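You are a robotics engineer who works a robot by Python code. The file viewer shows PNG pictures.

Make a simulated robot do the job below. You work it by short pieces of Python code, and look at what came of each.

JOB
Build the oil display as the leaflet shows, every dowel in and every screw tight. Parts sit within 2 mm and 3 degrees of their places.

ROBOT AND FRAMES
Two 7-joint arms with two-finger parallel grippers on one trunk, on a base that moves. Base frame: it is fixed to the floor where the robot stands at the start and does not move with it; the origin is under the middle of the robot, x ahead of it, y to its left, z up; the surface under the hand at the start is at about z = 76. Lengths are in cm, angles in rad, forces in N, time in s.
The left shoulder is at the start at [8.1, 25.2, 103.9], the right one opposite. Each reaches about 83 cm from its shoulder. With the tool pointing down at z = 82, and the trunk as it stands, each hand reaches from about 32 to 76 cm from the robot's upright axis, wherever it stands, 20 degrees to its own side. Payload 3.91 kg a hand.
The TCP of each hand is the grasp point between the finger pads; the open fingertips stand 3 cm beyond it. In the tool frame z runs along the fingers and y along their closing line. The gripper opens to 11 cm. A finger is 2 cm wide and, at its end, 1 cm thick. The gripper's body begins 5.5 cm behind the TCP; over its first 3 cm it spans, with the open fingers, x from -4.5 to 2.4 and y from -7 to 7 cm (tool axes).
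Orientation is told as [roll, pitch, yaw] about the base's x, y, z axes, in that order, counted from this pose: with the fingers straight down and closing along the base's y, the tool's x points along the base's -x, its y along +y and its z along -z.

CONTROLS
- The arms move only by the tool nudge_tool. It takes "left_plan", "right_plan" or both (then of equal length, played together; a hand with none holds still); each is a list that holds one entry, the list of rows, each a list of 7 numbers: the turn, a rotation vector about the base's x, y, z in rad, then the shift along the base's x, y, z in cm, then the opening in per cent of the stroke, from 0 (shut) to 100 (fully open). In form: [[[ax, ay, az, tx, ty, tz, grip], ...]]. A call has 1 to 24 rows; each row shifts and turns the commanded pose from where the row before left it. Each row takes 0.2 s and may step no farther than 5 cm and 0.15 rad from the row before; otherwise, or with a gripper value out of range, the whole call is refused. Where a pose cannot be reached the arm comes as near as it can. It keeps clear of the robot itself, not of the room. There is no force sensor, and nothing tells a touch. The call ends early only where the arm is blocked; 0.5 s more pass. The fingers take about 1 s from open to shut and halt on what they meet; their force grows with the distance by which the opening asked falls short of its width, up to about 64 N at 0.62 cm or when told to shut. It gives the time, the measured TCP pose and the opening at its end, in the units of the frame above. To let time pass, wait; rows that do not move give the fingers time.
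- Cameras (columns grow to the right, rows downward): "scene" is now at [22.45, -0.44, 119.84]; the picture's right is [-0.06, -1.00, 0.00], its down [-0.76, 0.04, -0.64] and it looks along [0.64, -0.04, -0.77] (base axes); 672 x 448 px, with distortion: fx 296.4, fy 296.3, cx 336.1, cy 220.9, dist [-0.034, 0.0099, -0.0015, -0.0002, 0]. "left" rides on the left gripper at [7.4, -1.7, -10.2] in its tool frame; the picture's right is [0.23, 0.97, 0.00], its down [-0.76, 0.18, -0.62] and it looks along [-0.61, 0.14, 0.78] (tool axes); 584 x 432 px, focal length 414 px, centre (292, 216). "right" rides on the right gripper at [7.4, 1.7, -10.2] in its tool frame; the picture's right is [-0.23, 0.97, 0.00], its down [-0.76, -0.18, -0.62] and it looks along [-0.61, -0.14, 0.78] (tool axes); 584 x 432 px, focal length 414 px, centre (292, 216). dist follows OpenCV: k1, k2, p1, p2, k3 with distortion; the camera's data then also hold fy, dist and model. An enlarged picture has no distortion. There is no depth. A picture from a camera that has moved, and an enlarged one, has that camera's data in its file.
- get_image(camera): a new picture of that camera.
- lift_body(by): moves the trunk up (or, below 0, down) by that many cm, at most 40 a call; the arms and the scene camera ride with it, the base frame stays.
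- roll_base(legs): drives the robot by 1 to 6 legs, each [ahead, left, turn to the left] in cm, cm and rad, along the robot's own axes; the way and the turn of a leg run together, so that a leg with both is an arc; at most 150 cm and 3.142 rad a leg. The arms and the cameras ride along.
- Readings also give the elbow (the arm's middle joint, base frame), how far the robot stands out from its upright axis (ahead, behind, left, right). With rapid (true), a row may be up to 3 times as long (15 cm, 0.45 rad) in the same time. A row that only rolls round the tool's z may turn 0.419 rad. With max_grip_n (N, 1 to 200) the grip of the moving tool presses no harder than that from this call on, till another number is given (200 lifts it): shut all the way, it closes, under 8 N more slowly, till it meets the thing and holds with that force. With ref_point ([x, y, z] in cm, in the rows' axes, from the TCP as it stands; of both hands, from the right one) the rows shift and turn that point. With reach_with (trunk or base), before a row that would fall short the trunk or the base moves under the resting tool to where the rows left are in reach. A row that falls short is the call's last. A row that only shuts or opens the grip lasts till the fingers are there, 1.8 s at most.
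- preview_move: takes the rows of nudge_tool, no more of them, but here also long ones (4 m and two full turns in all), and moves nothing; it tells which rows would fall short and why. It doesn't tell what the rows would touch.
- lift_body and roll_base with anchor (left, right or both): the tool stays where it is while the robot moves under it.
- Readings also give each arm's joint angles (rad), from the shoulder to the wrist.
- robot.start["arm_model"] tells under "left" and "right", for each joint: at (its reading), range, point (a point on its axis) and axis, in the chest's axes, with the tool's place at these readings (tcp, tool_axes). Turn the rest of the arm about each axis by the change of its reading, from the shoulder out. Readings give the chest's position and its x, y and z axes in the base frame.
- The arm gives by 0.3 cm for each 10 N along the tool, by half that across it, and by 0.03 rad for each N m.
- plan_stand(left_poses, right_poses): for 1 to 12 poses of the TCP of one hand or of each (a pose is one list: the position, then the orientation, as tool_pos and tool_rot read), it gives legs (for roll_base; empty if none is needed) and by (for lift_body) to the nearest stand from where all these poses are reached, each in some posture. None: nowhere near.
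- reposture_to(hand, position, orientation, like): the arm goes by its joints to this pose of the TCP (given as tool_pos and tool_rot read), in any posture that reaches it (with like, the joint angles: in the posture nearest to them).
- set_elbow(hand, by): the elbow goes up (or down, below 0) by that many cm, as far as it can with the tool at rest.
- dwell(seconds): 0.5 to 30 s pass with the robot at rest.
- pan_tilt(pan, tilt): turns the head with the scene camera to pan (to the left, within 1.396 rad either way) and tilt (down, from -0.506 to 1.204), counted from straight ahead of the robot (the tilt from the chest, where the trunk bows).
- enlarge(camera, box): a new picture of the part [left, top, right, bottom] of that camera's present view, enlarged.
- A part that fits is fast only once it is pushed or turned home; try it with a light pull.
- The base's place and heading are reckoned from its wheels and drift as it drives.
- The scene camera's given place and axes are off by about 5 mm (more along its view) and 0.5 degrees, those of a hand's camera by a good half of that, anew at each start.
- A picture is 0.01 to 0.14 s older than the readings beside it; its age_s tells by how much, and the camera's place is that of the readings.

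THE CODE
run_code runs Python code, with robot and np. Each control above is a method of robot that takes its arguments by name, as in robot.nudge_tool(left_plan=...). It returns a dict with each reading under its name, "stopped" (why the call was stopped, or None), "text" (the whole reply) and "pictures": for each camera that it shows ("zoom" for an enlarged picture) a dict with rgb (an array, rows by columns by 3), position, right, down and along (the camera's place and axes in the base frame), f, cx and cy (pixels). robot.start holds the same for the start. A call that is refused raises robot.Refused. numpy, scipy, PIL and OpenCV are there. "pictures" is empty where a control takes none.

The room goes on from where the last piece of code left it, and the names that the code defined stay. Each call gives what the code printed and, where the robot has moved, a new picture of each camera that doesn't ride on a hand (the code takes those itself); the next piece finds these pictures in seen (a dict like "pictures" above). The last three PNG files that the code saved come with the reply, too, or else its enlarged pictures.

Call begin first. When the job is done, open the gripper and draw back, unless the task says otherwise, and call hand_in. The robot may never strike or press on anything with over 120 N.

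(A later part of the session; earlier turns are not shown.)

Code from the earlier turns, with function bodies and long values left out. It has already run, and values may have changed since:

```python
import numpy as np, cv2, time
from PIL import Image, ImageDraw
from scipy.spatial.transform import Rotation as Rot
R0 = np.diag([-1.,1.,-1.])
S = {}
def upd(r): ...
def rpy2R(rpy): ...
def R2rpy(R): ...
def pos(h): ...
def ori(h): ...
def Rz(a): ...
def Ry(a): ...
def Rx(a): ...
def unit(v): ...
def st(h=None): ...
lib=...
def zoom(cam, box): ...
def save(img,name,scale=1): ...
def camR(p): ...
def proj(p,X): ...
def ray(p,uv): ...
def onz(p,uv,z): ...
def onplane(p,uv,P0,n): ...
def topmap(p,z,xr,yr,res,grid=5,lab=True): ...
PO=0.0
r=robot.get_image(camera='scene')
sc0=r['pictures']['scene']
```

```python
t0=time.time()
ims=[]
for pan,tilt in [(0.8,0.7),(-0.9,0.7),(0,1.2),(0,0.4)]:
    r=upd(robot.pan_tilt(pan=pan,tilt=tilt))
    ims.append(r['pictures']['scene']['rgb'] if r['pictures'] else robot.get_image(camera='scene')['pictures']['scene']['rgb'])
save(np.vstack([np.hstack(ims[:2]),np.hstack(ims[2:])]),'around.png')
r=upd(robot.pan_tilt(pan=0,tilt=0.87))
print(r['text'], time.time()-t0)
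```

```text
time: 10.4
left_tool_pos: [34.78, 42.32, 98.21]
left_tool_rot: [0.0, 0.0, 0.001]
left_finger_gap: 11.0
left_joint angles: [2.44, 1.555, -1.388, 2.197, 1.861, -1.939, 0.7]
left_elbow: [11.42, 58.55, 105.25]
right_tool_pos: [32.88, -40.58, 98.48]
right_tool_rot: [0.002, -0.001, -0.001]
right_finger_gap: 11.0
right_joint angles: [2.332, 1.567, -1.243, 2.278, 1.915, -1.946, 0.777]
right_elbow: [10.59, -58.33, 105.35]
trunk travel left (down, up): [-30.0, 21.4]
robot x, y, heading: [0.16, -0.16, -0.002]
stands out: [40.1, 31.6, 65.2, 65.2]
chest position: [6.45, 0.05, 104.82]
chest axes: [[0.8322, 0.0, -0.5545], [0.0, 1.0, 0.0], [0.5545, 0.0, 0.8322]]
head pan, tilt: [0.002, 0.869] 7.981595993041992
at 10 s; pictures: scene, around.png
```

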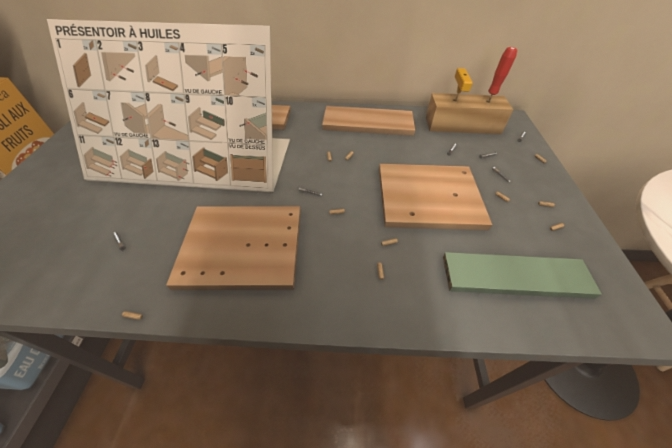

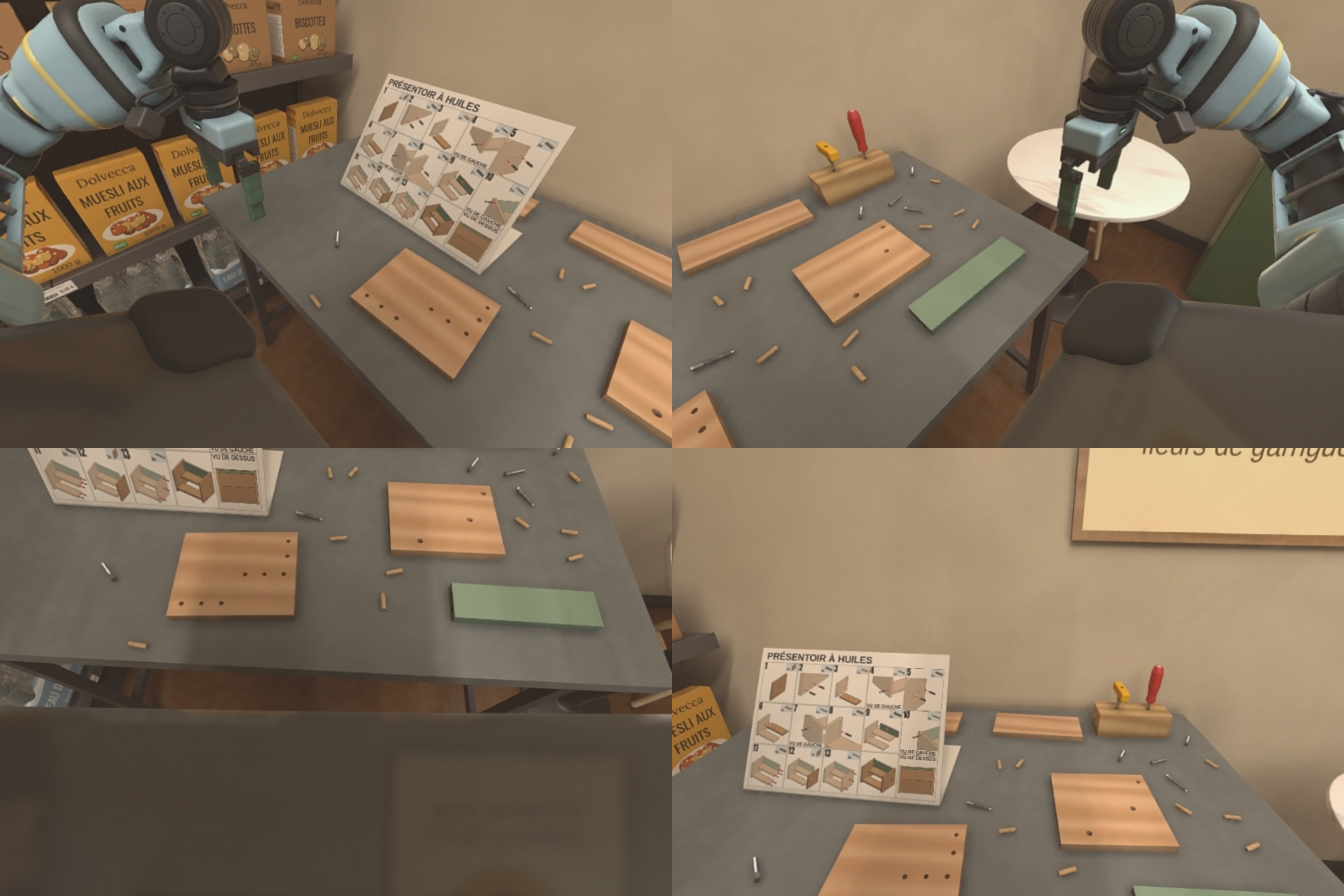

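```python
lib = r'''
AM=robot.start['arm_model']
def chestT():
    return np.array(S['chest axes']).T, np.array(S['chest position'],float)
def fk_chest(h,q,full=False):
    m=AM[h]; R=np.eye(3); t=np.zeros(3); pts=[]; axs=[]
    for i in range(7):
        a=unit(m['axis'][i]); p=np.array(m['point'][i])
        pts.append(R@p+t); axs.append(R@a)
        Ri=Rot.from_rotvec(a*(q[i]-m['at'][i])).as_matrix()
        t=R@(p-Ri@p)+t; R=R@Ri
    P=R@np.array(m['tcp'])+t; RR=R@Rot.from_matrix(np.array(m['tool_axes']).T).as_matrix()
    return (P,RR,np.array(pts),np.array(axs)) if full else (P,RR)
def fk(h,q,ch=None,full=False):
    Rc,tc=ch or chestT(); o=fk_chest(h,q,True)
    if full: return Rc@o[0]+tc, Rc@o[1], o[2]@Rc.T+tc, o[3]@Rc.T
    return Rc@o[0]+tc, Rc@o[1]
def rv(R): return Rot.from_matrix(R).as_rotvec()
def RV(v): return Rot.from_rotvec(v).as_matrix()
def ik(h,P,R,q0,ch=None,it=120,marg=0.03,center=0.05):
    lo,hi=np.array(AM[h]['range']).T; q=np.array(q0,float); mid=(lo+hi)/2; half=(hi-lo)/2
    for k in range(it):
        p,r,pts,axs=fk(h,q,ch,True)
        e=np.r_[(P-p)/20,rv(R@r.T)]
        J=np.vstack([np.cross(axs,p-pts).T/20,axs.T])
        W=np.ones(7)
        for _ in range(3):
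            Jw=J*W; Ji=Jw.T@np.linalg.inv(Jw@Jw.T+1e-3*np.eye(6))
            u=(q-mid)/half
            dq=W*(Ji@e)+ (center if k<it-15 else 0)*W*((np.eye(7)-Ji@Jw)@(-u**5))
            bad=((q+dq>hi-marg)&(dq>0))|((q+dq<lo+marg)&(dq<0))
            bad&=((q>hi-marg-1e-3)|(q<lo+marg+1e-3))
            if not bad.any(): break
            W[bad]=0
        n=np.abs(dq).max()
        if n>0.3: dq*=0.3/n
        q=np.clip(q+dq,lo+marg,hi-marg)
    p,r=fk(h,q,ch)
    return q, np.linalg.norm(P-p), np.linalg.norm(rv(R@r.T))
def qq(h): return np.array(S[h+'_joint angles'])
def margin(h,q):
    lo,hi=np.array(AM[h]['range']).T; return np.minimum(q-lo,hi-q)
GR={'left':100.,'right':100.}
def mkrows(h,P,R,P0=None,Rs=None,v=3.0,w=0.12,n=None,grip=None):
    P0=pos(h) if P0 is None else P0; Rs=ori(h) if Rs is None else Rs
    d=np.array(P,float)-P0; a=rv(R@Rs.T)
    if n is None: n=max(1,int(np.ceil(max(np.linalg.norm(d)/v,np.linalg.norm(a)/w))))
    g=GR[h] if grip is None else grip
    return [[*(a/n),*(d/n),g] for _ in range(n)]
class Stop(Exception): pass
def run(h,rows,strict=True,**kw):
    r=None
    for i in range(0,len(rows),24):
        ch=[[float(x) for x in row] for row in rows[i:i+24]]
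        r=upd(robot.nudge_tool(**{h+'_plan':[ch]},**kw)); GR[h]=ch[-1][6]
        if r['stopped']:
            print('STOPPED:',r['stopped'])
            if strict: raise Stop(r['text'])
            break
    return r
def prev(h,rows):
    t=robot.preview_move(**{h+'_plan':[[[float(x) for x in row] for row in rows]]})['text']
    return t
def err(h,P,R): return np.array(P)-pos(h), rv(R@ori(h).T)
def go(h,P,R=None,v=3.0,w=0.12,grip=None,fix=0,tol=0.03,check=True,**kw):
    R=ori(h) if R is None else R; P=np.array(P,float)
    if check:
        t=prev(h,mkrows(h,P,R,n=4,grip=grip))
        if 'every row is in reach' not in t: raise Stop(t)
    run(h,mkrows(h,P,R,v=v,w=w,grip=grip),**kw)
    for k in range(fix):
        d,a=err(h,P,R)
        if np.linalg.norm(d)<tol and np.linalg.norm(a)<0.003: break
        run(h,[[*a,*d,GR[h]]])
    return err(h,P,R)
def rel(h,d=(0,0,0),a=(0,0,0),v=2.0,w=0.1,n=None,strict=True,**kw):
    d=np.array(d,float); a=np.array(a,float)
    if n is None: n=max(1,int(np.ceil(max(np.linalg.norm(d)/v,np.linalg.norm(a)/w))))
    return run(h,[[*(a/n),*(d/n),GR[h]]]*n,strict=strict,**kw)
def grip(h,cm,force=None):
    kw={} if force is None else {'max_grip_n':force}
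    run(h,[[0,0,0,0,0,0,float(np.clip(cm/11*100,0,100))]],**kw); return S[h+'_finger_gap']
def shot(c):
    r=robot.get_image(camera=c); return r['pictures'][c]
def TR(yaw=0,pitch=0,roll=0):
    # pitch>0 : fingers point forward (along the yawed x)
    return Rz(yaw)@Ry(-pitch)@Rx(roll)@R0
'''
open('lib2.py','w').write(lib); exec(lib)
for h in ['left','right']:
    p,R,pts,ax=fk(h,qq(h),full=True); print(h,p,pos(h),rv(R@ori(h).T),pts[3])
r=robot.get_image(camera='left'); print(r.keys()); print(r['text'])
for h in ['left','right']:
    p=shot(h); print(h,(p['position']-pos(h))@ori(h), ori(h).T@camR(p))
```

```text
left [34.885 42.472 98.059] [34.78 42.32 98.21] [-0.001  0.     0.002] [ 11.303  58.484 105.197]
right [ 32.948 -40.657  98.322] [ 32.88 -40.58  98.48] [-0.002  0.003  0.001] [ 10.87  -58.424 105.172]
dict_keys(['stopped', 'text', 'taken', 'pictures'])
taken
left [  7.251  -1.493 -10.26 ] [[ 0.227 -0.762 -0.606]
 [ 0.974  0.177  0.143]
 [-0.002 -0.623  0.782]]
right [  7.191   1.673 -10.184] [[-0.226 -0.763 -0.605]
 [ 0.974 -0.175 -0.143]
 [ 0.003 -0.622  0.783]]
at 10 s; pictures: none, as the robot has not moved
```

```python
print(go('left',[48,18,93],TR(0)))
st('left')
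p=shot('left'); save(p,'a.png',1.5)
```

```text
(array([0.47, 0.14, 0.36]), array([-0.002, -0.002, -0.002]))
left [47.53, 17.86, 92.64] [0.002, 0.002, 0.002] gap 11.0 q [2.262, 0.742, -1.468, 1.953, 1.71, -1.705, 1.225] elb [34.66, 45.61, 107.24]
at 13 s; pictures: scene, a.png
```

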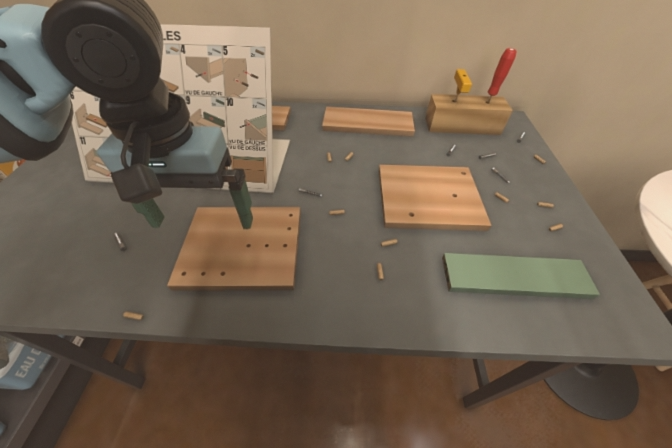

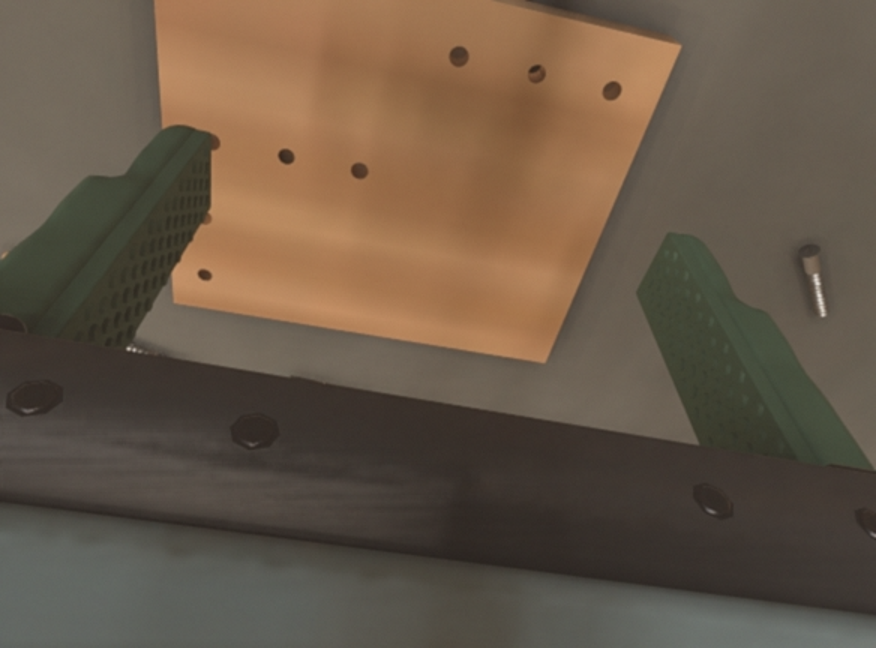

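```python
lib = r'''
PO=0.5
from scipy import ndimage as ndi, optimize as opt
def zoomat(cam,p,X,k=6.0):
    H,W=p['rgb'].shape[:2]
    u,v=proj(p,np.array(X,float)) if len(X)==3 else X
    w=W/k; hh=H/k
    l=np.clip(u-w/2,0,W-w); t=np.clip(v-hh/2,0,H-hh)
    return zoom(cam,[l,t,l+w,t+hh])
def patch(p,X0,ex=(0,-1,0),ey=(-1,0,0),half=1.0,res=0.01,halfy=None):
    halfy=halfy or half
    a=np.arange(-half,half+res/2,res); b=np.arange(-halfy,halfy+res/2,res)
    A,B=np.meshgrid(a,b); X=np.array(X0,float)+A[...,None]*np.array(ex)+B[...,None]*np.array(ey)
    uv=(proj(p,X)-PO).astype(np.float32)
    return cv2.remap(p['rgb'],uv[...,0],uv[...,1],cv2.INTER_CUBIC)
def samp(p,X,blur=1.0):
    key='_b%g'%blur
    if key not in p: p[key]=cv2.GaussianBlur(p['rgb'].astype(np.float32),(0,0),blur)
    uv=proj(p,X)-PO; sh=uv.shape[:-1]; uv=uv.reshape(-1,2)
    return np.stack([ndi.map_coordinates(p[key][...,c],[uv[:,1],uv[:,0]],order=1,mode='nearest') for c in range(3)],-1).reshape(*sh,3)
def findhole(p,X0,r,ex=(0,-1,0),ey=(-1,0,0),search=0.7,dbg=None):
    ex=np.array(ex,float); ey=np.array(ey,float); X0=np.array(X0,float)
    res=0.01; half=search+r*1.5
    im=patch(p,X0,ex,ey,half,res); g=cv2.GaussianBlur(im.astype(np.float32).mean(2),(0,0),1.5)
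    gx=cv2.Sobel(g,cv2.CV_32F,1,0); gy=cv2.Sobel(g,cv2.CV_32F,0,1); m=np.hypot(gx,gy)+np.percentile(np.hypot(gx,gy),85)+1e-6
    gx/=m; gy/=m
    n=int(r*1.3/res); yy,xx=np.mgrid[-n:n+1,-n:n+1]*res; rr=np.hypot(xx,yy)+1e-9; ring=np.exp(-((rr-r)/0.025)**2)
    sc=cv2.filter2D(gx,-1,(ring*xx/rr).astype(np.float32))+cv2.filter2D(gy,-1,(ring*yy/rr).astype(np.float32))
    N=im.shape[0]; c0=half/res; YY,XX=np.mgrid[:N,:im.shape[1]]
    sc[np.hypot(XX-c0,YY-c0)*res>search]=-1e9
    j,i=np.unravel_index(sc.argmax(),sc.shape); c=np.array([i*res-half,j*res-half]); rad=r
    th=np.linspace(0,2*np.pi,90,endpoint=False); U=np.c_[np.cos(th),np.sin(th)]
    for wdt in (0.08,0.04):
        rs=np.linspace(rad-wdt,rad+wdt,41); Q=c+rs[None,:,None]*U[:,None,:]
        val=samp(p,X0+Q[...,:1]*ex+Q[...,1:]*ey,1.2).mean(-1); d=np.gradient(val,axis=1)
        k=d.argmax(1); dm=d.max(1); wgt=np.clip(d-0.5*dm[:,None],0,None); re=(wgt*rs).sum(1)/(wgt.sum(1)+1e-9)
        ok=(k>0)&(k<40)&(dm>0.25*np.median(dm))
        E=(c+re[:,None]*U)[ok]
        if ok.sum()<20: return None
        f=opt.least_squares(lambda x:np.linalg.norm(E-x[:2],axis=1)-x[2],[*c,rad],loss='cauchy',f_scale=0.01)
        c=f.x[:2]; rad=f.x[2]
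    inl=(np.abs(f.fun)<0.015).sum()/90
    if dbg is not None:
        im=im.copy(); cv2.circle(im,(int((c[0]+half)/res*16),int((c[1]+half)/res*16)),int(rad/res*16),(0,255,0),1,cv2.LINE_AA,4); dbg.append(im)
    X=X0+c[0]*ex+c[1]*ey
    return dict(X=X,r=rad,q=inl,uv=proj(p,X))
def tile(ims,cols=4):
    ims=[i['rgb'] if isinstance(i,dict) else i for i in ims]
    H=max(i.shape[0] for i in ims); W=max(i.shape[1] for i in ims); cols=min(cols,len(ims)); rows=-(-len(ims)//cols)
    o=np.zeros((rows*(H+2),cols*(W+2),3),np.uint8)
    for k,i in enumerate(ims):
        o[k//cols*(H+2):k//cols*(H+2)+i.shape[0],k%cols*(W+2):k%cols*(W+2)+i.shape[1]]=i
    return o
'''
open('lib3.py','w').write(lib); exec(lib)
p=shot('left')
uvs=np.array([[612,90],[537,73],[459,56],[359,171],[286,156],[205,275]])/1.5
Xs=onz(p,uvs,77.6); print(Xs)
dbg=[];t0=time.time()
for X,r in zip(Xs,[.4,.35,.4,.4,.35,.35]):
    z=zoomat('left',p,X); print(z['rgb'].shape,z['f'],z['cx'],z['cy'],z['position']); print(findhole(z,X,r,dbg=dbg))
print(time.time()-t0)
save(tile(dbg,3),'a.png'); save(z,'b.png')
```

```text
[[46.537 25.111 77.6  ]
 [46.6   21.938 77.6  ]
 [46.687 18.756 77.6  ]
 [52.34  15.683 77.6  ]
 [52.374 12.51  77.6  ]
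 [59.502  9.128 77.6  ]]
(432, 584, 3) 2482.7 -404.3 1152.0 [ 40.21  16.28 103.14]
{'X': array([46.576, 25.128, 77.6  ]), 'r': np.float64(0.39232161717498865), 'q': np.float64(1.0), 'uv': array([291.754, 220.315])}
(432, 584, 3) 2482.7 -104.3 1219.8 [ 40.21  16.28 103.14]
{'X': array([46.644, 21.943, 77.6  ]), 'r': np.float64(0.36349068338179324), 'q': np.float64(1.0), 'uv': array([290.917, 220.526])}
(432, 584, 3) 2482.7 207.7 1287.6 [ 40.21  16.28 103.14]
{'X': array([46.711, 18.761, 77.6  ]), 'r': np.float64(0.39213752395061696), 'q': np.float64(1.0), 'uv': array([291.881, 218.389])}
(432, 584, 3) 2481.0 607.4 827.6 [ 40.21  16.28 103.14]
{'X': array([52.337, 15.704, 77.6  ]), 'r': np.float64(0.39138884734575813), 'q': np.float64(1.0), 'uv': array([293.866, 216.188])}
(432, 584, 3) 2482.7 899.5 888.0 [ 40.21  16.28 103.14]
{'X': array([52.402, 12.529, 77.6  ]), 'r': np.float64(0.361047060429221), 'q': np.float64(1.0), 'uv': array([293.427, 218.881])}
(432, 584, 3) 2482.7 1223.5 412.2 [ 40.21  16.28 103.14]
{'X': array([59.512,  9.116, 77.6  ]), 'r': np.float64(0.3599780279493673), 'q': np.float64(1.0), 'uv': array([290.946, 216.671])}
2.8747429847717285
at 13 s; pictures: a.png, b.png
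```

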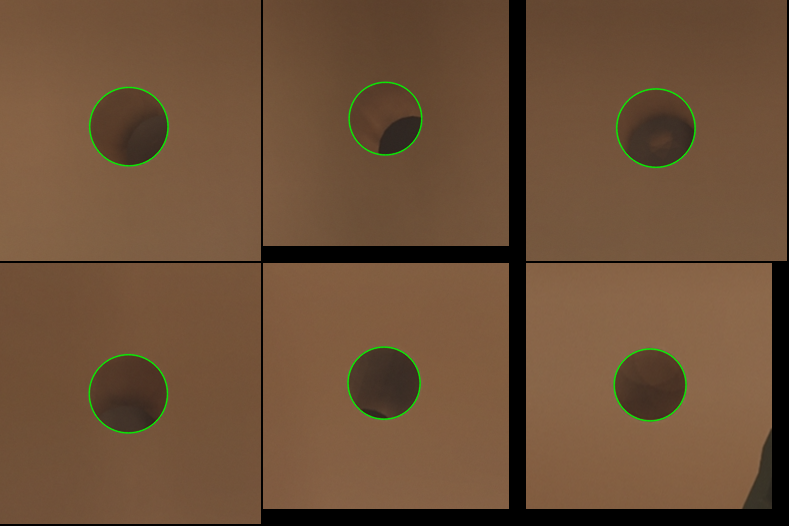

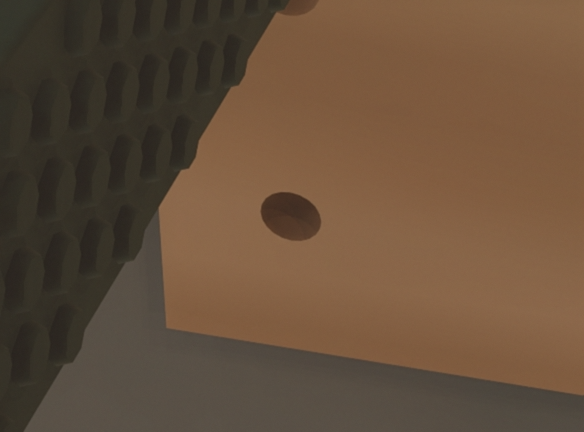

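```python
lib = r'''
def run(h,rows,strict=True,**kw):
    r=None
    for i in range(0,len(rows),24):
        ch=[[float(x) for x in row] for row in rows[i:i+24]]
        r=upd(robot.nudge_tool(**{h+'_plan':[ch]},**kw)); GR[h]=ch[-1][6]
        P,R=CMD[h]
        for row in ch: P=P+np.array(row[3:6]); R=RV(row[:3])@R
        CMD[h]=(P,R)
        if r['stopped']:
            print('STOPPED:',r['stopped']); sync(h)
            if strict: raise Stop(r['text'])
            break
    return r
def sync(h): CMD[h]=(pos(h),ori(h))
def go(h,P=None,R=None,v=3.0,w=0.12,grip=None,check=True,**kw):
    P0,Rs=CMD[h]; R=Rs if R is None else R; P=P0 if P is None else np.array(P,float)
    if check:
        t=prev(h,mkrows(h,P,R,P0,Rs,n=4,grip=grip))
        if 'every row is in reach' not in t: raise Stop(t)
    run(h,mkrows(h,P,R,P0,Rs,v=v,w=w,grip=grip),**kw)
    return err(h,P,R)
def rec(h,p):
    return dict(h=h,cmd=CMD[h],tcp=(pos(h),ori(h)),fk=fk(h,qq(h)),cam=(p['position'].copy(),camR(p)),q=qq(h),ch=chestT())
def norm_xy(p,uv): return (np.array(uv)-[p['cx'],p['cy']])/p['f']
'''
open('lib4.py','w').write(lib); exec(lib)
CMD={'left':(np.array([47.50,17.97,92.71]),TR(0)),'right':(np.array([33.02,-40.58,98.4]),TR(0))}
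HA=np.array([[46.58,25.13],[46.64,21.94],[46.71,18.76],[52.34,15.70],[52.40,12.53],[52.47,9.34],[56.3,9.2],[59.51,9.12]]); HA=np.c_[HA,np.full(8,77.6)]
RA=[.4,.365,.4,.4,.365,.4,.4,.365]
CAL=[]
def visible(p,X):
    u,v=proj(p,X); 
    return 12<u<572 and 12<v<250
def calshot(h,dbg=None):
    p=shot(h); d=rec(h,p); d['obs']={}
    for i in range(8):
        if not visible(p,HA[i]): continue
        z=zoomat(h,p,HA[i]); f=findhole(z,HA[i],RA[i],dbg=dbg,search=0.9)
        if f and f['q']>0.8 and abs(f['r']-RA[i])<0.03: d['obs'][i]=norm_xy(z,f['uv'])
    CAL.append(d); 
    print(len(CAL)-1,list(d['obs']),'tcp-cmd',d['tcp'][0]-d['cmd'][0],'fk-cmd',d['fk'][0]-d['cmd'][0],rv(d['tcp'][1]@d['cmd'][1].T))
    return p
ims=[calshot('left')]
for P,y,pi,ro in [([49,14,93],0,0,0),([46,13,90],0,0.3,0),([50,12,92],-0.6,0,0),([49,12,94],0.5,0.1,0),([48,18,92],-1.0,0.2,0),([52,18,91],-1.4,0,0),([44,14,88],-0.2,0.6,0),([50,13,89],-0.3,-0.1,0.2)]:
    try: go('left',P,TR(y,pi,ro))
    except Stop as e: print(e); continue
    ims.append(calshot('left'))
save(tile(ims,3),'a.png',0.8)
```

```text
0 [0, 1, 2, 3, 4, 7] tcp-cmd [ 0.03 -0.11 -0.07] fk-cmd [ 0.042 -0.115 -0.047] [0.002 0.002 0.002]
1 [0, 1, 2, 3, 4, 5, 6, 7] tcp-cmd [0.07 0.1  0.07] fk-cmd [-0.088 -0.128 -0.027] [0.    0.    0.002]
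2 [0, 1, 2, 3, 4, 5, 6, 7] tcp-cmd [-0.17  0.09  0.05] fk-cmd [-0.171  0.021  0.234] [ 0.005 -0.002  0.003]
3 [3, 4, 5, 6, 7] tcp-cmd [ 0.07  0.12 -0.01] fk-cmd [-0.077 -0.137  0.128] [-0.006  0.005 -0.009]
4 [0, 1, 2, 3, 4, 5, 6, 7] tcp-cmd [0.   0.2  0.16] fk-cmd [-0.016 -0.045  0.103] [-0.     0.001  0.005]
5 [3, 4, 5, 6, 7] tcp-cmd [0.02 0.03 0.13] fk-cmd [-0.043  0.078  0.107] [ 0.001  0.003 -0.006]
6 [3, 4, 5, 6, 7] tcp-cmd [-0.17 -0.02  0.06] fk-cmd [-0.196  0.039  0.022] [ 0.     0.003 -0.002]
7 [1, 2, 3, 4, 5, 6, 7] tcp-cmd [-0.12 -0.08  0.18] fk-cmd [-0.073 -0.087  0.181] [-0.     0.002  0.   ]
8 [3, 4, 5, 6, 7] tcp-cmd [-0.03 -0.05  0.07] fk-cmd [-0.171 -0.022  0.087] [-0.001  0.006 -0.002]
at 27 s; pictures: scene, a.png
```

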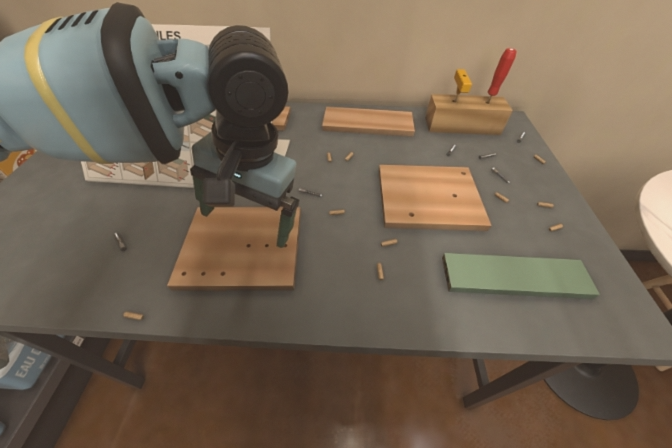

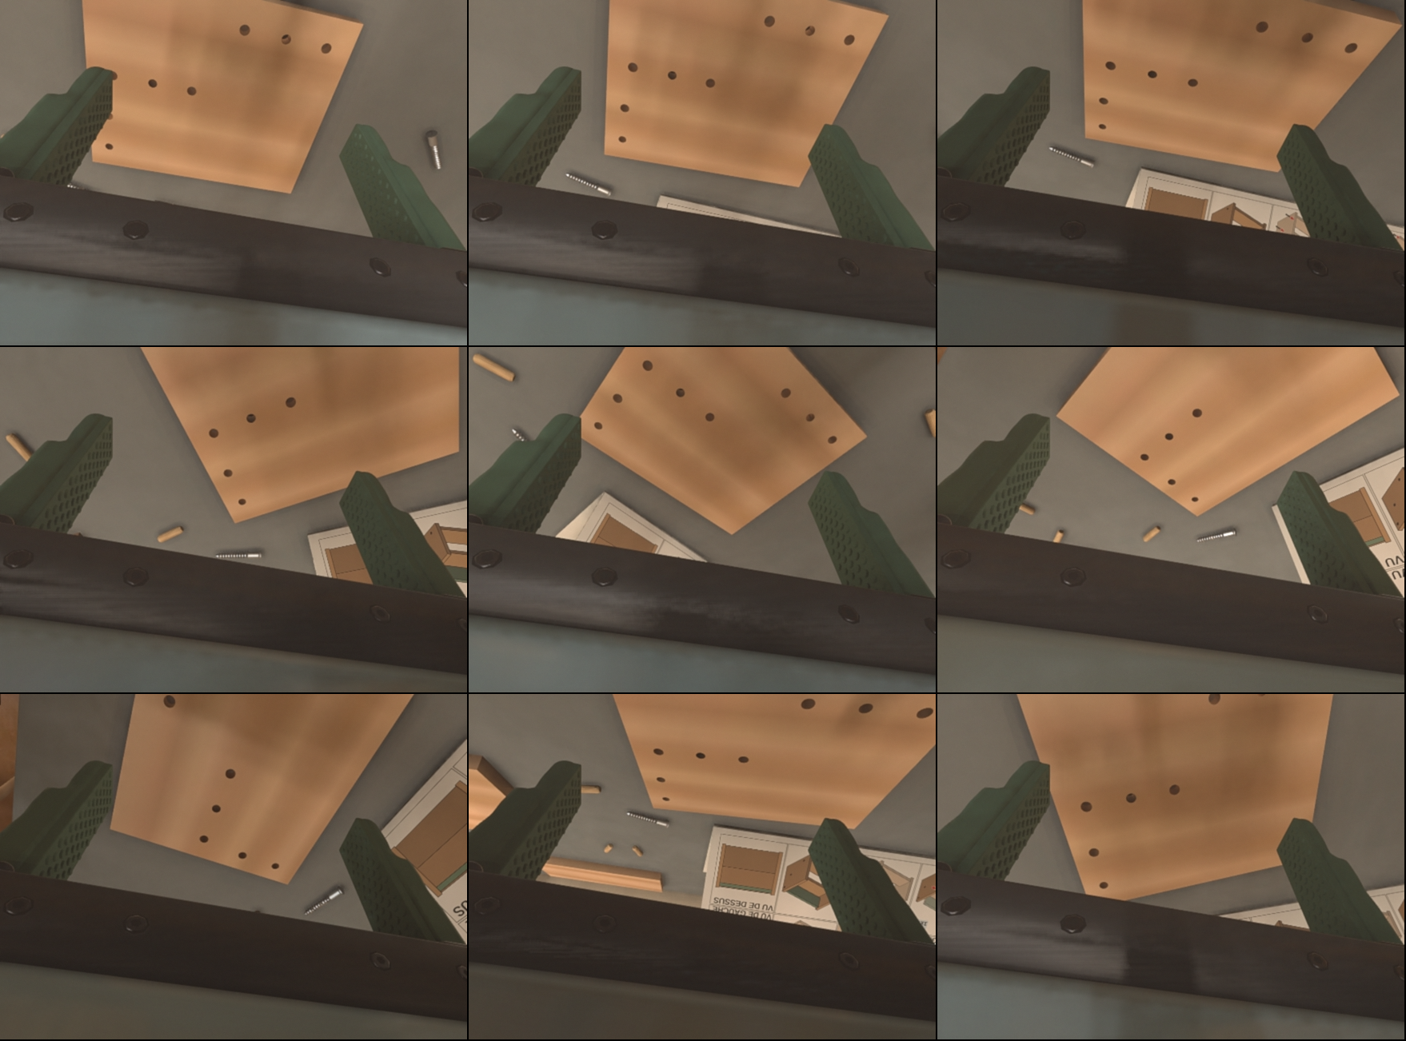

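```python
def fit_src(src,data):
    base=[d[src] for d in data]
    if src=='cam': x0=np.zeros(6); Rn=np.eye(3); tn=np.zeros(3)
    else:
        d=data[0]; Rn=d[src][1].T@d['cam'][1]; tn=(d['cam'][0]-d[src][0])@d[src][1]
    def res(x):
        H=np.c_[x[7:].reshape(8,2),np.full(8,x[6])]; o=[]
        for d,(t,R) in zip(data,base):
            Rc=R@Rn@RV(x[:3]); tc=t+R@(tn+x[3:6])
            for i,n in d['obs'].items():
                c=(H[i]-tc)@Rc; o+=list((c[:2]/c[2]-n)*c[2])
        return np.array(o)
    f=opt.least_squares(res,np.r_[np.zeros(6),77.6,HA[:,:2].ravel()])
    print(src,'rms cm',np.sqrt(np.mean(f.fun**2)),'rot',f.x[:3],'t',tn+f.x[3:6],'z',f.x[6]); return f
for s in ['cam','tcp','fk','cmd']: f=fit_src(s,CAL)
f=fit_src('cam',CAL); H=f.x[7:].reshape(8,2); print(H, np.linalg.norm(np.diff(H,axis=0),axis=1))
for d in CAL:
    print((d['cam'][0]-d['tcp'][0])@d['tcp'][1],(d['cam'][0]-d['fk'][0])@d['fk'][1],(d['cam'][0]-d['cmd'][0])@d['cmd'][1], rv(d['tcp'][1].T@d['cam'][1]))
```

```text
cam rms cm 0.04534388937316684 rot [0.002 0.01  0.003] t [-0.397  0.213 -0.481] z 77.58089803059957
tcp rms cm 0.046972281887867263 rot [ 0.004 -0.004 -0.01 ] t [  7.228  -1.631 -10.36 ] z 77.47246444214348
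fk rms cm 0.045319327265064956 rot [-0.007 -0.001  0.002] t [  7.422  -1.86  -10.868] z 77.76307435589
cmd rms cm 0.0613825280547428 rot [-0.007  0.002  0.001] t [  7.272  -2.119 -10.618] z 77.55898674938715
cam rms cm 0.04534388937316684 rot [0.002 0.01  0.003] t [-0.397  0.213 -0.481] z 77.58089803059957
[[46.51  25.147]
 [46.586 21.887]
 [46.664 18.634]
 [52.398 15.538]
 [52.468 12.308]
 [52.535  9.084]
 [56.368  8.781]
 [59.69   8.873]] [3.261 3.254 6.517 3.23  3.225 3.845 3.323]
[  7.344  -1.544 -10.488] [  7.343  -1.55  -10.473] [  7.29  -1.69 -10.43] [-0.568 -0.448  1.287]
[  7.464  -1.785 -10.28 ] [  7.322  -1.562 -10.365] [  7.39  -1.7  -10.35] [-0.567 -0.448  1.288]
[  7.356  -1.548 -10.364] [  7.417  -1.493 -10.18 ] [  7.521  -1.53  -10.439] [-0.568 -0.451  1.288]
[  7.328  -1.846 -10.388] [  7.37   -1.547 -10.241] [  7.343  -1.558 -10.4  ] [-0.566 -0.448  1.285]
[  7.367  -1.736 -10.339] [  7.223  -1.552 -10.383] [  7.236  -1.602 -10.495] [-0.569 -0.451  1.288]
[  7.422  -1.741 -10.369] [  7.328  -1.714 -10.388] [  7.4    -1.631 -10.52 ] [-0.569 -0.453  1.286]
[  7.419  -1.72  -10.317] [  7.365  -1.741 -10.344] [  7.422  -1.845 -10.39 ] [-0.565 -0.451  1.29 ]
[  7.384  -1.562 -10.546] [  7.427  -1.609 -10.562] [  7.344  -1.665 -10.768] [-0.565 -0.452  1.286]
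[  7.372  -1.588 -10.363] [  7.233  -1.566 -10.355] [  7.35   -1.579 -10.479] [-0.567 -0.448  1.288]
at 27 s; pictures: none, as the robot has not moved
```

```python
ims=[]
for P,y,pi,ro in [([49,13,96],0.2,-0.1,0),([47,15,88],1.0,0.3,0),([50,16,91],1.4,0.0,0),([46,13,87],0.3,0.3,-0.2),([47,14,86],0.1,0.1,0),([43,15,86],0.2,0.7,0)]:
    try: go('left',P,TR(y,pi,ro))
    except Stop as e: print(e); continue
    ims.append(calshot('left'))
go('left',[42,30,94],TR(0)); go('left',[38,45,92],TR(0))
go('right',[42,-15,93],TR(0.2))
for P,y,pi,ro in [([48,16,93],0.3,0,0),([47,17,90],0.2,0.3,0),([50,17,92],0.9,0,0),([49,16,94],0,0.1,0),([50,13,92],1.4,0.2,0),([53,14,92],2.0,0,0),([44,16,88],0.4,0.6,0),([49,15,89],0.6,-0.1,0.2),([48,15,87],0.5,0.1,-0.2),([48,10,86],1.0,0.7,0),([48,18,90],-0.5,0.1,0),([52,9,88],1.57,0.6,0)]:
    try: go('right',P,TR(y,pi,ro))
    except Stop as e: print(e); continue
    ims.append(calshot('right'))
save(tile(ims,4),'a.png',0.6); st()
```

```text
9 [0, 1, 2, 3, 4, 5, 6, 7] tcp-cmd [-0.15 -0.    0.08] fk-cmd [-0.044 -0.043  0.116] [-0.003 -0.001  0.001]
10 [0, 1, 2, 3] tcp-cmd [-0.3   0.17  0.15] fk-cmd [-0.19   0.113 -0.018] [-0.005  0.001  0.   ]
11 [0, 1, 2, 3] tcp-cmd [-0.08  0.18 -0.04] fk-cmd [-0.089  0.185 -0.096] [0.001 0.002 0.   ]
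12 [0, 1, 2, 3, 4, 5, 6, 7] tcp-cmd [-0.03  0.15  0.13] fk-cmd [-0.141  0.143  0.019] [-0.001 -0.    -0.005]
13 [0, 1, 2, 3, 4, 5, 6, 7] tcp-cmd [0.05 0.01 0.12] fk-cmd [-0.043  0.036  0.049] [ 0.001  0.002 -0.002]
14 [0, 1, 2, 3, 4, 5, 6] tcp-cmd [-0.16  0.08  0.15] fk-cmd [-0.188 -0.01   0.191] [0.001 0.004 0.001]
right hand would fall short: row 4 (row 4: the arm would meet the robot's body; short by 1.7 cm and 0.0 rad; the last pose is in reach with the trunk moved by 10.0 cm; with reach_with the robot looks for a place from which the rows are in reach)
15 [3, 4, 5, 6, 7] tcp-cmd [ 0.02 -0.28 -0.02] fk-cmd [ 0.038 -0.348 -0.117] [-0.002  0.003  0.002]
right hand would fall short: row 2, 3, 4 (row 2: the arm would meet the robot's body; short by 0.6 cm and 0.14 rad; no clear posture reaches the last pose from here; it does with the base 7.1 cm ahead and 7.1 to the left; it does with the tool turned by [0.262, 0.035, 0.0] rad about the base axes; with reach_with the robot looks for a place from which the rows are in reach)
right hand would fall short: row 2, 3, 4 (row 2: the arm would meet the robot's body; short by 1.2 cm and 0.07 rad; the last pose is in reach with the trunk moved by 10.0 cm; with reach_with the robot looks for a place from which the rows are in reach)
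16 [0, 1, 2, 3, 4] tcp-cmd [-0.01 -0.04 -0.03] fk-cmd [ 0.001 -0.052 -0.065] [ 0.002 -0.     0.004]
right hand would fall short: row 4 (row 4: the arm would meet the robot's body; short by 0.7 cm and 0.14 rad; no clear posture reaches the last pose from here; it does with the base 10.0 cm ahead and 0.0 to the left; it does with the tool turned by [0.105, -0.244, 0.0] rad about the base axes; with reach_with the robot looks for a place from which the rows are in reach)
17 [0, 1, 3, 4, 5, 6, 7] tcp-cmd [-0.15  0.01  0.  ] fk-cmd [-0.118  0.013  0.07 ] [0.006 0.002 0.002]
18 [0, 2, 3, 4, 5] tcp-cmd [-0.11 -0.05 -0.13] fk-cmd [-0.202 -0.014 -0.226] [ 0.002  0.005 -0.004]
right hand would fall short: row 3, 4 (row 3: the arm would meet the robot's body; short by 0.5 cm and 0.087 rad; the last pose is in reach with the trunk moved by 10.0 cm; with reach_with the robot looks for a place from which the rows are in reach)
19 [0, 1, 2, 3, 4, 5, 6, 7] tcp-cmd [-0.15  0.06 -0.08] fk-cmd [-0.119  0.05  -0.166] [ 0.002 -0.002  0.   ]
right hand would fall short: row 4 (row 4: the arm would meet the robot's body; short by 1.6 cm and 0.297 rad; no clear posture reaches the last pose from here; it does with the base 7.1 cm ahead and 7.1 to the left; it does with the tool turned by [0.244, 0.07, 0.017] rad about the base axes; with reach_with the robot looks for a place from which the rows are in reach)
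20 [0, 1, 2, 3, 4] tcp-cmd [-0.07  0.15  0.01] fk-cmd [-0.141  0.052  0.096] [0.003 0.001 0.002]
left [37.79, 45.07, 91.96] [0.004, 0.003, -0.001] gap 11.0 q [2.433, 1.576, -1.611, 2.122, 1.693, -1.773, 0.557] elb [10.6, 58.63, 104.55]
right [51.93, 9.15, 88.01] [0.001, -0.603, 1.571] gap 11.0 q [2.03, 0.243, -1.41, 1.56, 1.616, -1.117, -0.302] elb [40.82, -30.25, 100.08]
at 57 s; pictures: scene, a.png
```

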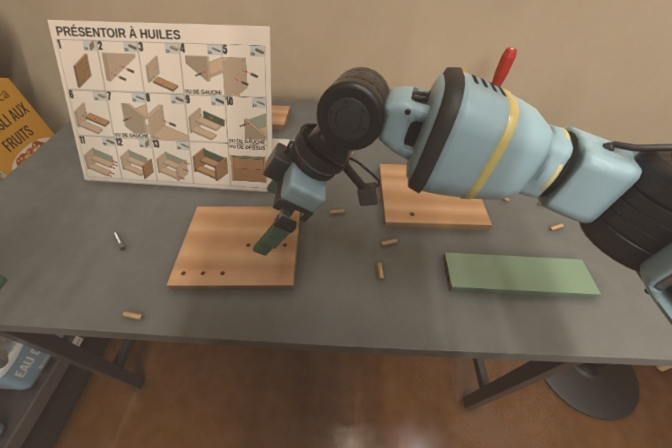

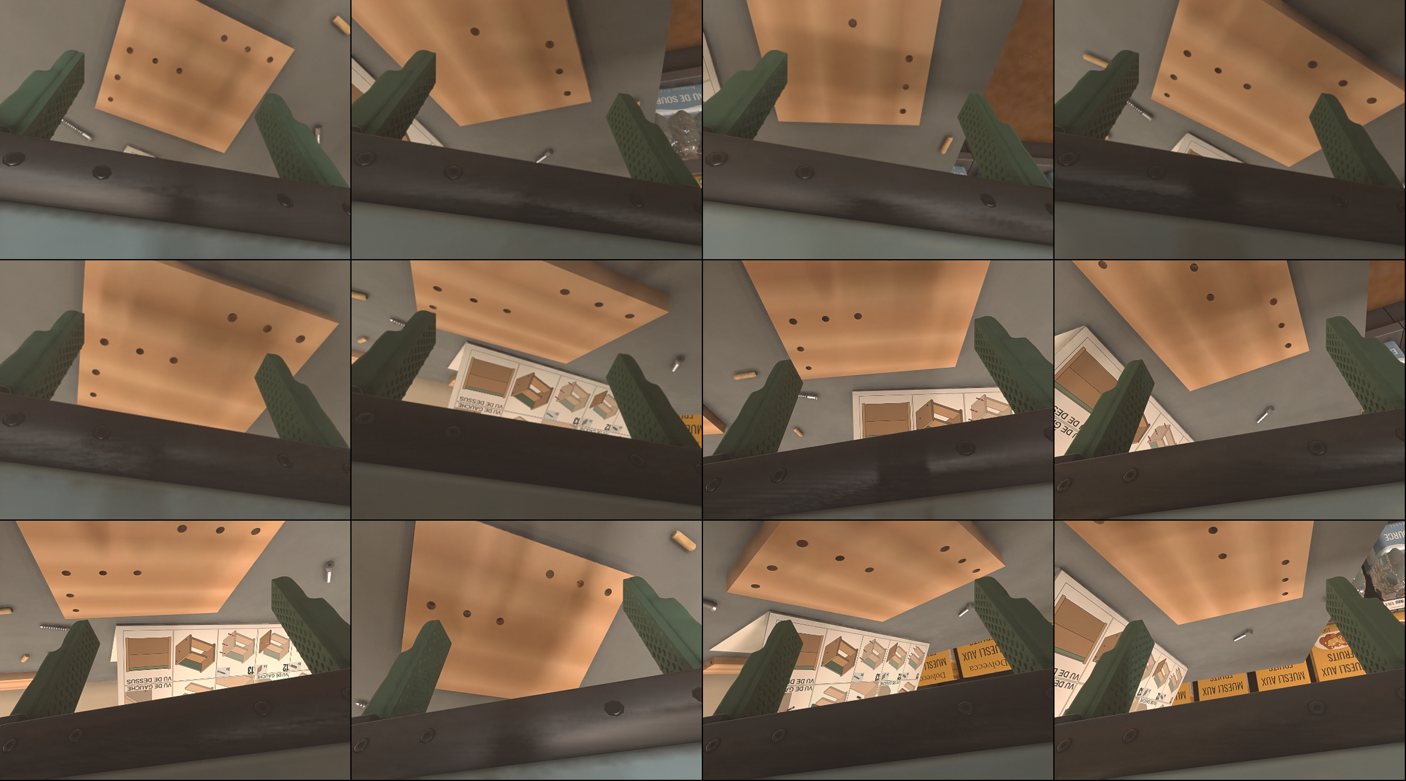

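```python
from scipy.sparse import lil_matrix
XG={}
for h in ['left','right']:
    D=[d for d in CAL if d['h']==h]
    t=np.array([(d['cam'][0]-d[s][0])@d[s][1] for d in D for s in ('tcp','fk')])
    R=Rot.from_matrix([d[s][1].T@d['cam'][1] for d in D for s in ('tcp','fk')]).mean().as_matrix()
    XG[h]=(t.mean(0),R); print(h,t.mean(0),t.std(0))
def toolsrc(d):
    t,R=XG[d['h']]; Rt=d['cam'][1]@R.T
    return dict(tcp=d['tcp'],fk=d['fk'],cam=(d['cam'][0]-Rt@t,Rt),cmd=d['cmd'])
def BA(data,freef=False):
    n=len(data); src=[toolsrc(d) for d in data]
    def unpack(x):
        H=np.c_[x[13:29].reshape(8,2),np.full(8,x[12])]
        X={h:(XG[h][0]+x[6*i+3:6*i+6],XG[h][1]@RV(x[6*i:6*i+3])) for i,h in enumerate(['left','right'])}
        T=[(s['tcp'][0]+x[31+6*k+3:31+6*k+6],RV(x[31+6*k:31+6*k+3])@s['tcp'][1]) for k,s in enumerate(src)]
        return H,X,T
    def res(x,split=False):
        H,X,T=unpack(x); o=[];o2=[]
        for d,s,(t,R) in zip(data,src,T):
            Rc=R@X[d['h']][1]; tc=t+R@X[d['h']][0]
            for i,nn in d['obs'].items():
                c=(H[i]-tc)@Rc; o+=list((c[:2]/c[2]*(1+x[29+(d['h']=='right')])-nn)/0.0002)
            for k,sp,sr in [('tcp',0.09,0.0015),('fk',0.09,0.002),('cam',0.09,0.002)]:
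                o2+=list((s[k][0]-t)/sp)+list(rv(s[k][1]@R.T)/sr)
        o3=[(np.linalg.norm(H[i]-H[j])-6.4)/0.003 for i,j in[(0,2),(3,5)]]+list(x[29:31]/(0.02 if freef else 1e-5))+list(x[3:6]/0.3)+list(x[9:12]/0.3)
        return (np.array(o),np.array(o2)) if split else np.r_[o,o2,o3]
    f=opt.least_squares(res,np.r_[np.zeros(12),77.6,HA[:,:2].ravel(),0,0,np.zeros(6*n)],method='lm')
    a,b=res(f.x,True); print('img rms',a.std()*0.0002,'pose',b.reshape(-1,3,6).std(0)*np.array([.09]*3+[.002]*3),'f',f.x[29:31])
    sd=np.sqrt(np.diag(np.linalg.inv(f.jac.T@f.jac)))
    print(f.x[:13],sd[:13]); return unpack(f.x),src
(H,XC,T),src=BA(CAL,True)
(H,XC,T),src=BA(CAL)
print(H,np.linalg.norm(np.diff(H,axis=0),axis=1)); print(XC)
for k in ['tcp','fk','cam','cmd']:
    e=np.array([np.r_[s[k][0]-t,rv(s[k][1]@R.T)] for s,(t,R) in zip(src,T)]); print(k,e.mean(0),e.std(0))
e=np.array([(s['tcp'][0]+s['fk'][0]+s['cam'][0])/3-t for s,(t,R) in zip(src,T)]); print('avg',e.std(0))
```

```text
left [  7.339  -1.643 -10.384] [0.061 0.1   0.102]
right [  7.382   1.743 -10.272] [0.046 0.049 0.062]
img rms 3.080416944432638e-05 pose [[0.065 0.051 0.049 0.001 0.001 0.001]
 [0.05  0.063 0.076 0.001 0.001 0.001]
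 [0.048 0.045 0.063 0.001 0.001 0.001]] f [-0.    -0.001]
[-0.001 -0.003 -0.001  0.022 -0.125 -0.27  -0.001  0.001  0.008  0.265 -0.162 -0.099 77.619] [0.001 0.001 0.001 0.033 0.031 0.059 0.001 0.001 0.001 0.037 0.038 0.058 0.046]
img rms 3.0753745742568184e-05 pose [[0.065 0.051 0.049 0.001 0.001 0.001]
 [0.05  0.063 0.076 0.001 0.001 0.001]
 [0.048 0.045 0.063 0.001 0.001 0.001]] f [ 0. -0.]
[-0.001 -0.003 -0.001  0.024 -0.126 -0.273 -0.001  0.001  0.008  0.273 -0.16  -0.116 77.617] [0.001 0.001 0.001 0.026 0.03  0.047 0.001 0.001 0.001 0.033 0.038 0.048 0.045]
[[46.64  24.901 77.617]
 [46.704 21.702 77.617]
 [46.768 18.503 77.617]
 [52.432 15.416 77.617]
 [52.497 12.217 77.617]
 [52.562  9.017 77.617]
 [56.37   8.694 77.617]
 [59.671  8.76  77.617]] [3.2   3.2   6.451 3.2   3.201 3.822 3.301]
{'left': (array([  7.364,  -1.77 , -10.657]), array([[ 0.227, -0.761, -0.608],
       [ 0.974,  0.179,  0.139],
       [ 0.002, -0.624,  0.782]])), 'right': (array([  7.655,   1.583, -10.388]), array([[-0.231, -0.759, -0.608],
       [ 0.973, -0.185, -0.14 ],
       [-0.006, -0.624,  0.781]]))}
tcp [ 0.017  0.015  0.008 -0.    -0.     0.   ] [0.065 0.051 0.049 0.001 0.001 0.001]
fk [-0.011 -0.032 -0.008  0.     0.    -0.   ] [0.05  0.063 0.076 0.001 0.001 0.001]
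cam [-0.006  0.018  0.001 -0.     0.    -0.   ] [0.048 0.045 0.063 0.001 0.001 0.001]
cmd [ 0.086 -0.02  -0.039 -0.    -0.002  0.   ] [0.067 0.094 0.103 0.003 0.002 0.003]
avg [0.033 0.029 0.039]
at 57 s; pictures: none, as the robot has not moved
```

```python
HA=H.copy()
lib = r'''
def fused(h,p):
    t,R=XG[h]; Rt=camR(p)@R.T; Pt=p['position']-Rt@t
    a=fk(h,qq(h)); P=(Pt+a[0]+pos(h))/3
    RR=Rot.from_matrix([Rt,a[1],ori(h)]).mean().as_matrix()
    return P,RR
def setpose(p,t,R):
    p['position']=np.array(t); p['right']=R[:,0].copy(); p['down']=R[:,1].copy(); p['along']=R[:,2].copy(); return p
def look(h):
    p=shot(h); p['cam']=h
    if h!='scene':
        P,R=fused(h,p); p['tool']=(P,R); setpose(p,P+R@XC[h][0],R@XC[h][1])
    return p
def zm(p,X,k=6.0):
    z=zoomat(p['cam'],p,X,k); setpose(z,p['position'],camR(p)); z['cam']=p['cam']
    if 'tool' in p: z['tool']=p['tool']
    return z
def up(img):
    if isinstance(img,dict): img=img['rgb']
    return np.ascontiguousarray(img[::-1,::-1])
def aimR(d,x):
    # tool orientation with z along d and tool x as near as possible to x
    z=unit(d); x=np.array(x,float); x=unit(x-z*(x@z)); return np.stack([x,np.cross(z,x),z],1)
def viewpose(h,X,d,dist,xside,uv=(292,110)):
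    # tool pose so that camera h sees X along direction d at pixel uv; tool x toward xside
    rt=XC[h][1]@unit([(uv[0]-292)/413.8,(uv[1]-216)/413.8,1])
    R=aimR(d,xside)@aimR(rt,[1,0,0]).T
    return np.array(X,float)-unit(d)*dist-R@XC[h][0], R
def gain(img,g=1.4):
    if isinstance(img,dict): img=img['rgb']
    return np.clip(img.astype(np.float32)*g,0,255).astype(np.uint8)
'''
open('lib5.py','w').write(lib); exec(lib)
import pickle; pickle.dump(dict(XC=XC,XG=XG,HA=HA),open('cal.pkl','wb'))
go('right',[48,-8,93],TR(1.57,0.5))
go('right',[45,-20,95],TR(-0.0,0.0))
r=upd(robot.pan_tilt(pan=0.3,tilt=0.87))
p=look('right'); print(p['tool'][0])
for yaw in [2.4,2.8,-2.8,-2.4]:
  for pi in [0,0.2]:
    print(yaw,pi,prev('right',mkrows('right',[45,-20,95],TR(yaw,pi),*CMD['right'],n=8))[:200])
for s in [1,-1]:
    print(prev('right',[[0,0,s*0.4,0,0,0,100]]*8)[:200])
```

```text
[ 45.035 -20.025  94.907]
2.4 0 every row is in reach
2.4 0.2 every row is in reach
2.8 0 every row is in reach
2.8 0.2 every row is in reach
-2.8 0 right hand would fall short: row 6, 7, 8 (row 6: joint 1, 7 at its end (1 is at the shoulder); short by 0.3 cm and 0.14 rad; another posture of the arm reaches the last pose; with reach_with the robot
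-2.8 0.2 right hand would fall short: row 6, 7, 8 (row 6: joint 1, 7 at its end (1 is at the shoulder); short by 0.3 cm and 0.07 rad; another posture of the arm reaches the last pose; with reach_with the robot
-2.4 0 right hand would fall short: row 7, 8 (row 7: joint 1, 7 at its end (1 is at the shoulder); short by 0.1 cm and 0.14 rad; another posture of the arm reaches the last pose; with reach_with the robot lo
-2.4 0.2 right hand would fall short: row 7, 8 (row 7: joint 1, 7 at its end (1 is at the shoulder); short by 0.2 cm and 0.105 rad; another posture of the arm reaches the last pose; with reach_with the robot l
every row is in reach
right hand would fall short: row 6, 7, 8 (row 6: joint 1, 7 at its end (1 is at the shoulder); short by 0.2 cm and 0.436 rad; another posture of the arm reaches the last pose; with reach_with the robo
at 63 s; pictures: scene
```

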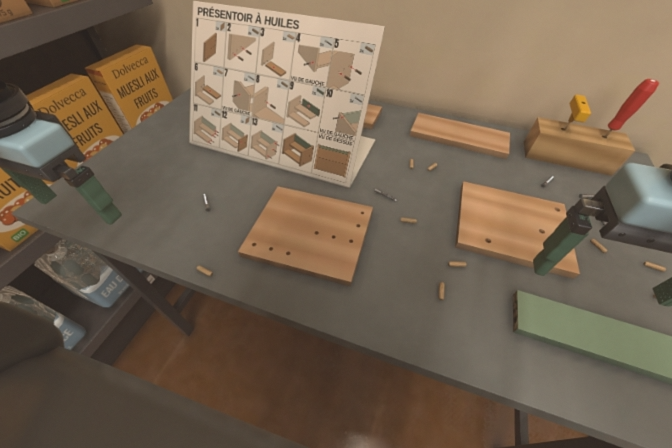

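```python
go('right',[46,-22,93],TR(2.6,0.2))
p1=look('right')
go('right',[44,-26,88],TR(2.4,0.55))
p2=look('right'); 
save(tile([up(p1),up(p2)],2),'a.png',1.2); st('right')
for poses in ([[96,-8,79.5,0,0,1.57]],[[96,16,79.5,0,0,1.57]],[[94,-31,90,0,0,0]],[[94,-31,102,0,0,0]]):
    print(robot.plan_stand(right_poses=poses)['text'])
```

```text
right [44.33, -25.84, 87.83] [0.002, -0.553, 2.398] gap 11.0 q [1.967, 1.019, -1.321, 1.82, 2.053, -1.688, -1.55] elb [27.7, -51.99, 100.73]
legs: [[30.0, 0.0, 0.0], [0.0, 0.0, 0.524]]
by: 10.0
legs: [[37.5, 30.0, 0.0], [0.0, 0.0, 0.262]]
by: 10.0
legs: [[37.5, 0.0, 0.0]]
by: 10.0
legs: [[37.5, 0.0, 0.0]]
by: 10.0
at 69 s; pictures: scene, a.png
```

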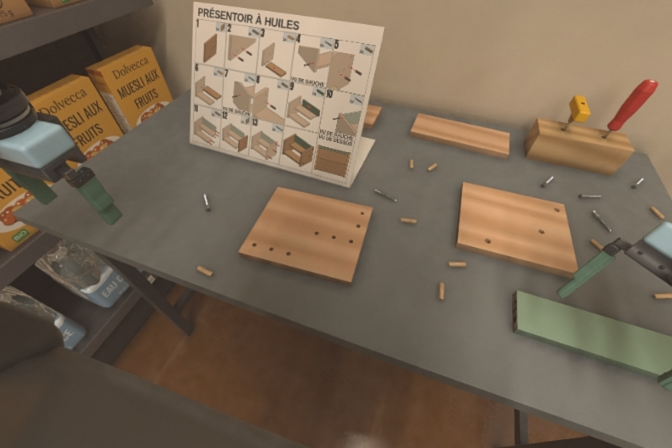

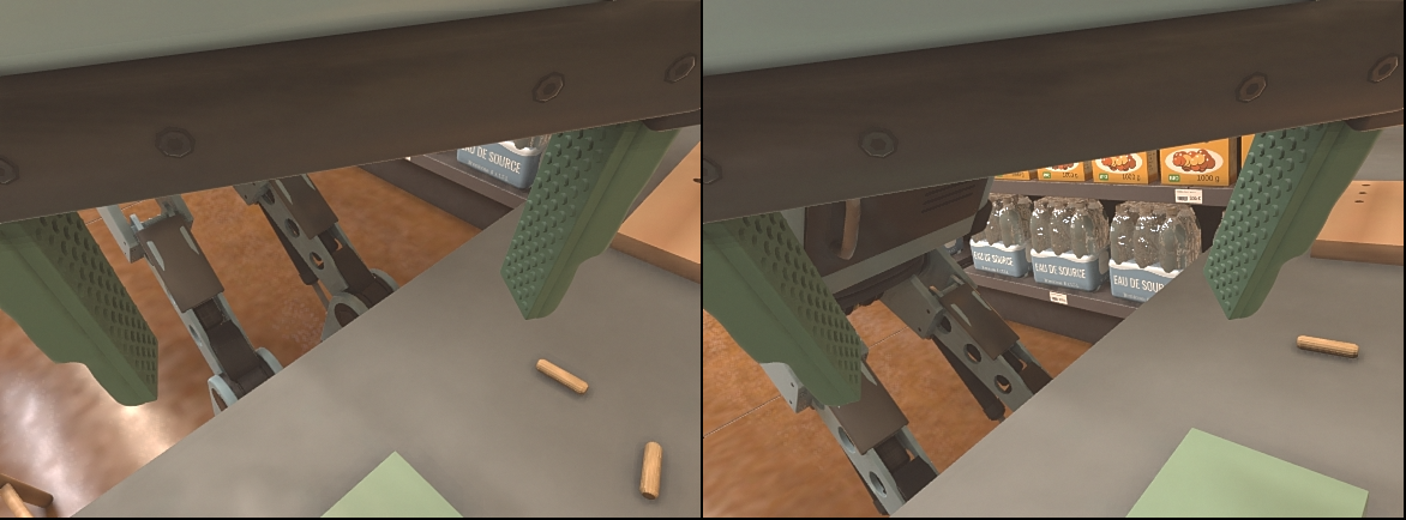

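```python
go('right',[46,-22,93],TR(1.57,0.5))
go('left',[46,25,92],TR(0)); grip('left',0); go('left',[48,8,91],TR(0))
P,R=viewpose('right',[48,8,89],[0,1,-0.05],24,[0,0,-1]); print(P,R2rpy(R))
go('right',P,R)
pl=look('left'); pr=look('right'); Pl,Rl=pl['tool']; st()
z=zm(pr,Pl+Rl@[0,0,1.5],3)
im=patch(z,Pl+Rl@[0,-0.0,1.5],Rl[:,0],Rl[:,2],3,0.01,2.5)
im=gain(im,1.5)
for a in range(-3,4):
    cv2.line(im,(300+a*100,0),(300+a*100,500),(0,255,255),1); 
for a in range(-1,5): cv2.line(im,(0,100+a*100),(600,100+a*100),(0,255,255),1); cv2.putText(im,str(a),(2,98+a*100),0,0.5,(255,255,0))
save(im,'a.png',1.5); save(tile([up(pr),up(pl)],2),'b.png')
```

```text
[48.562 -3.165 92.369] [ 0.098 -1.108  1.571]
left [47.69, 8.14, 91.42] [0.004, 0.001, -0.003] gap 0.0 q [2.332, 0.466, -1.592, 1.831, 1.738, -1.59, 1.363] elb [38.65, 37.44, 109.53]
right [48.69, -3.18, 92.23] [0.096, -1.112, 1.57] gap 11.0 q [1.824, 0.738, -1.244, 1.869, 2.108, -0.852, -0.794] elb [33.42, -45.86, 96.18]
at 77 s; pictures: scene, a.png, b.png
```

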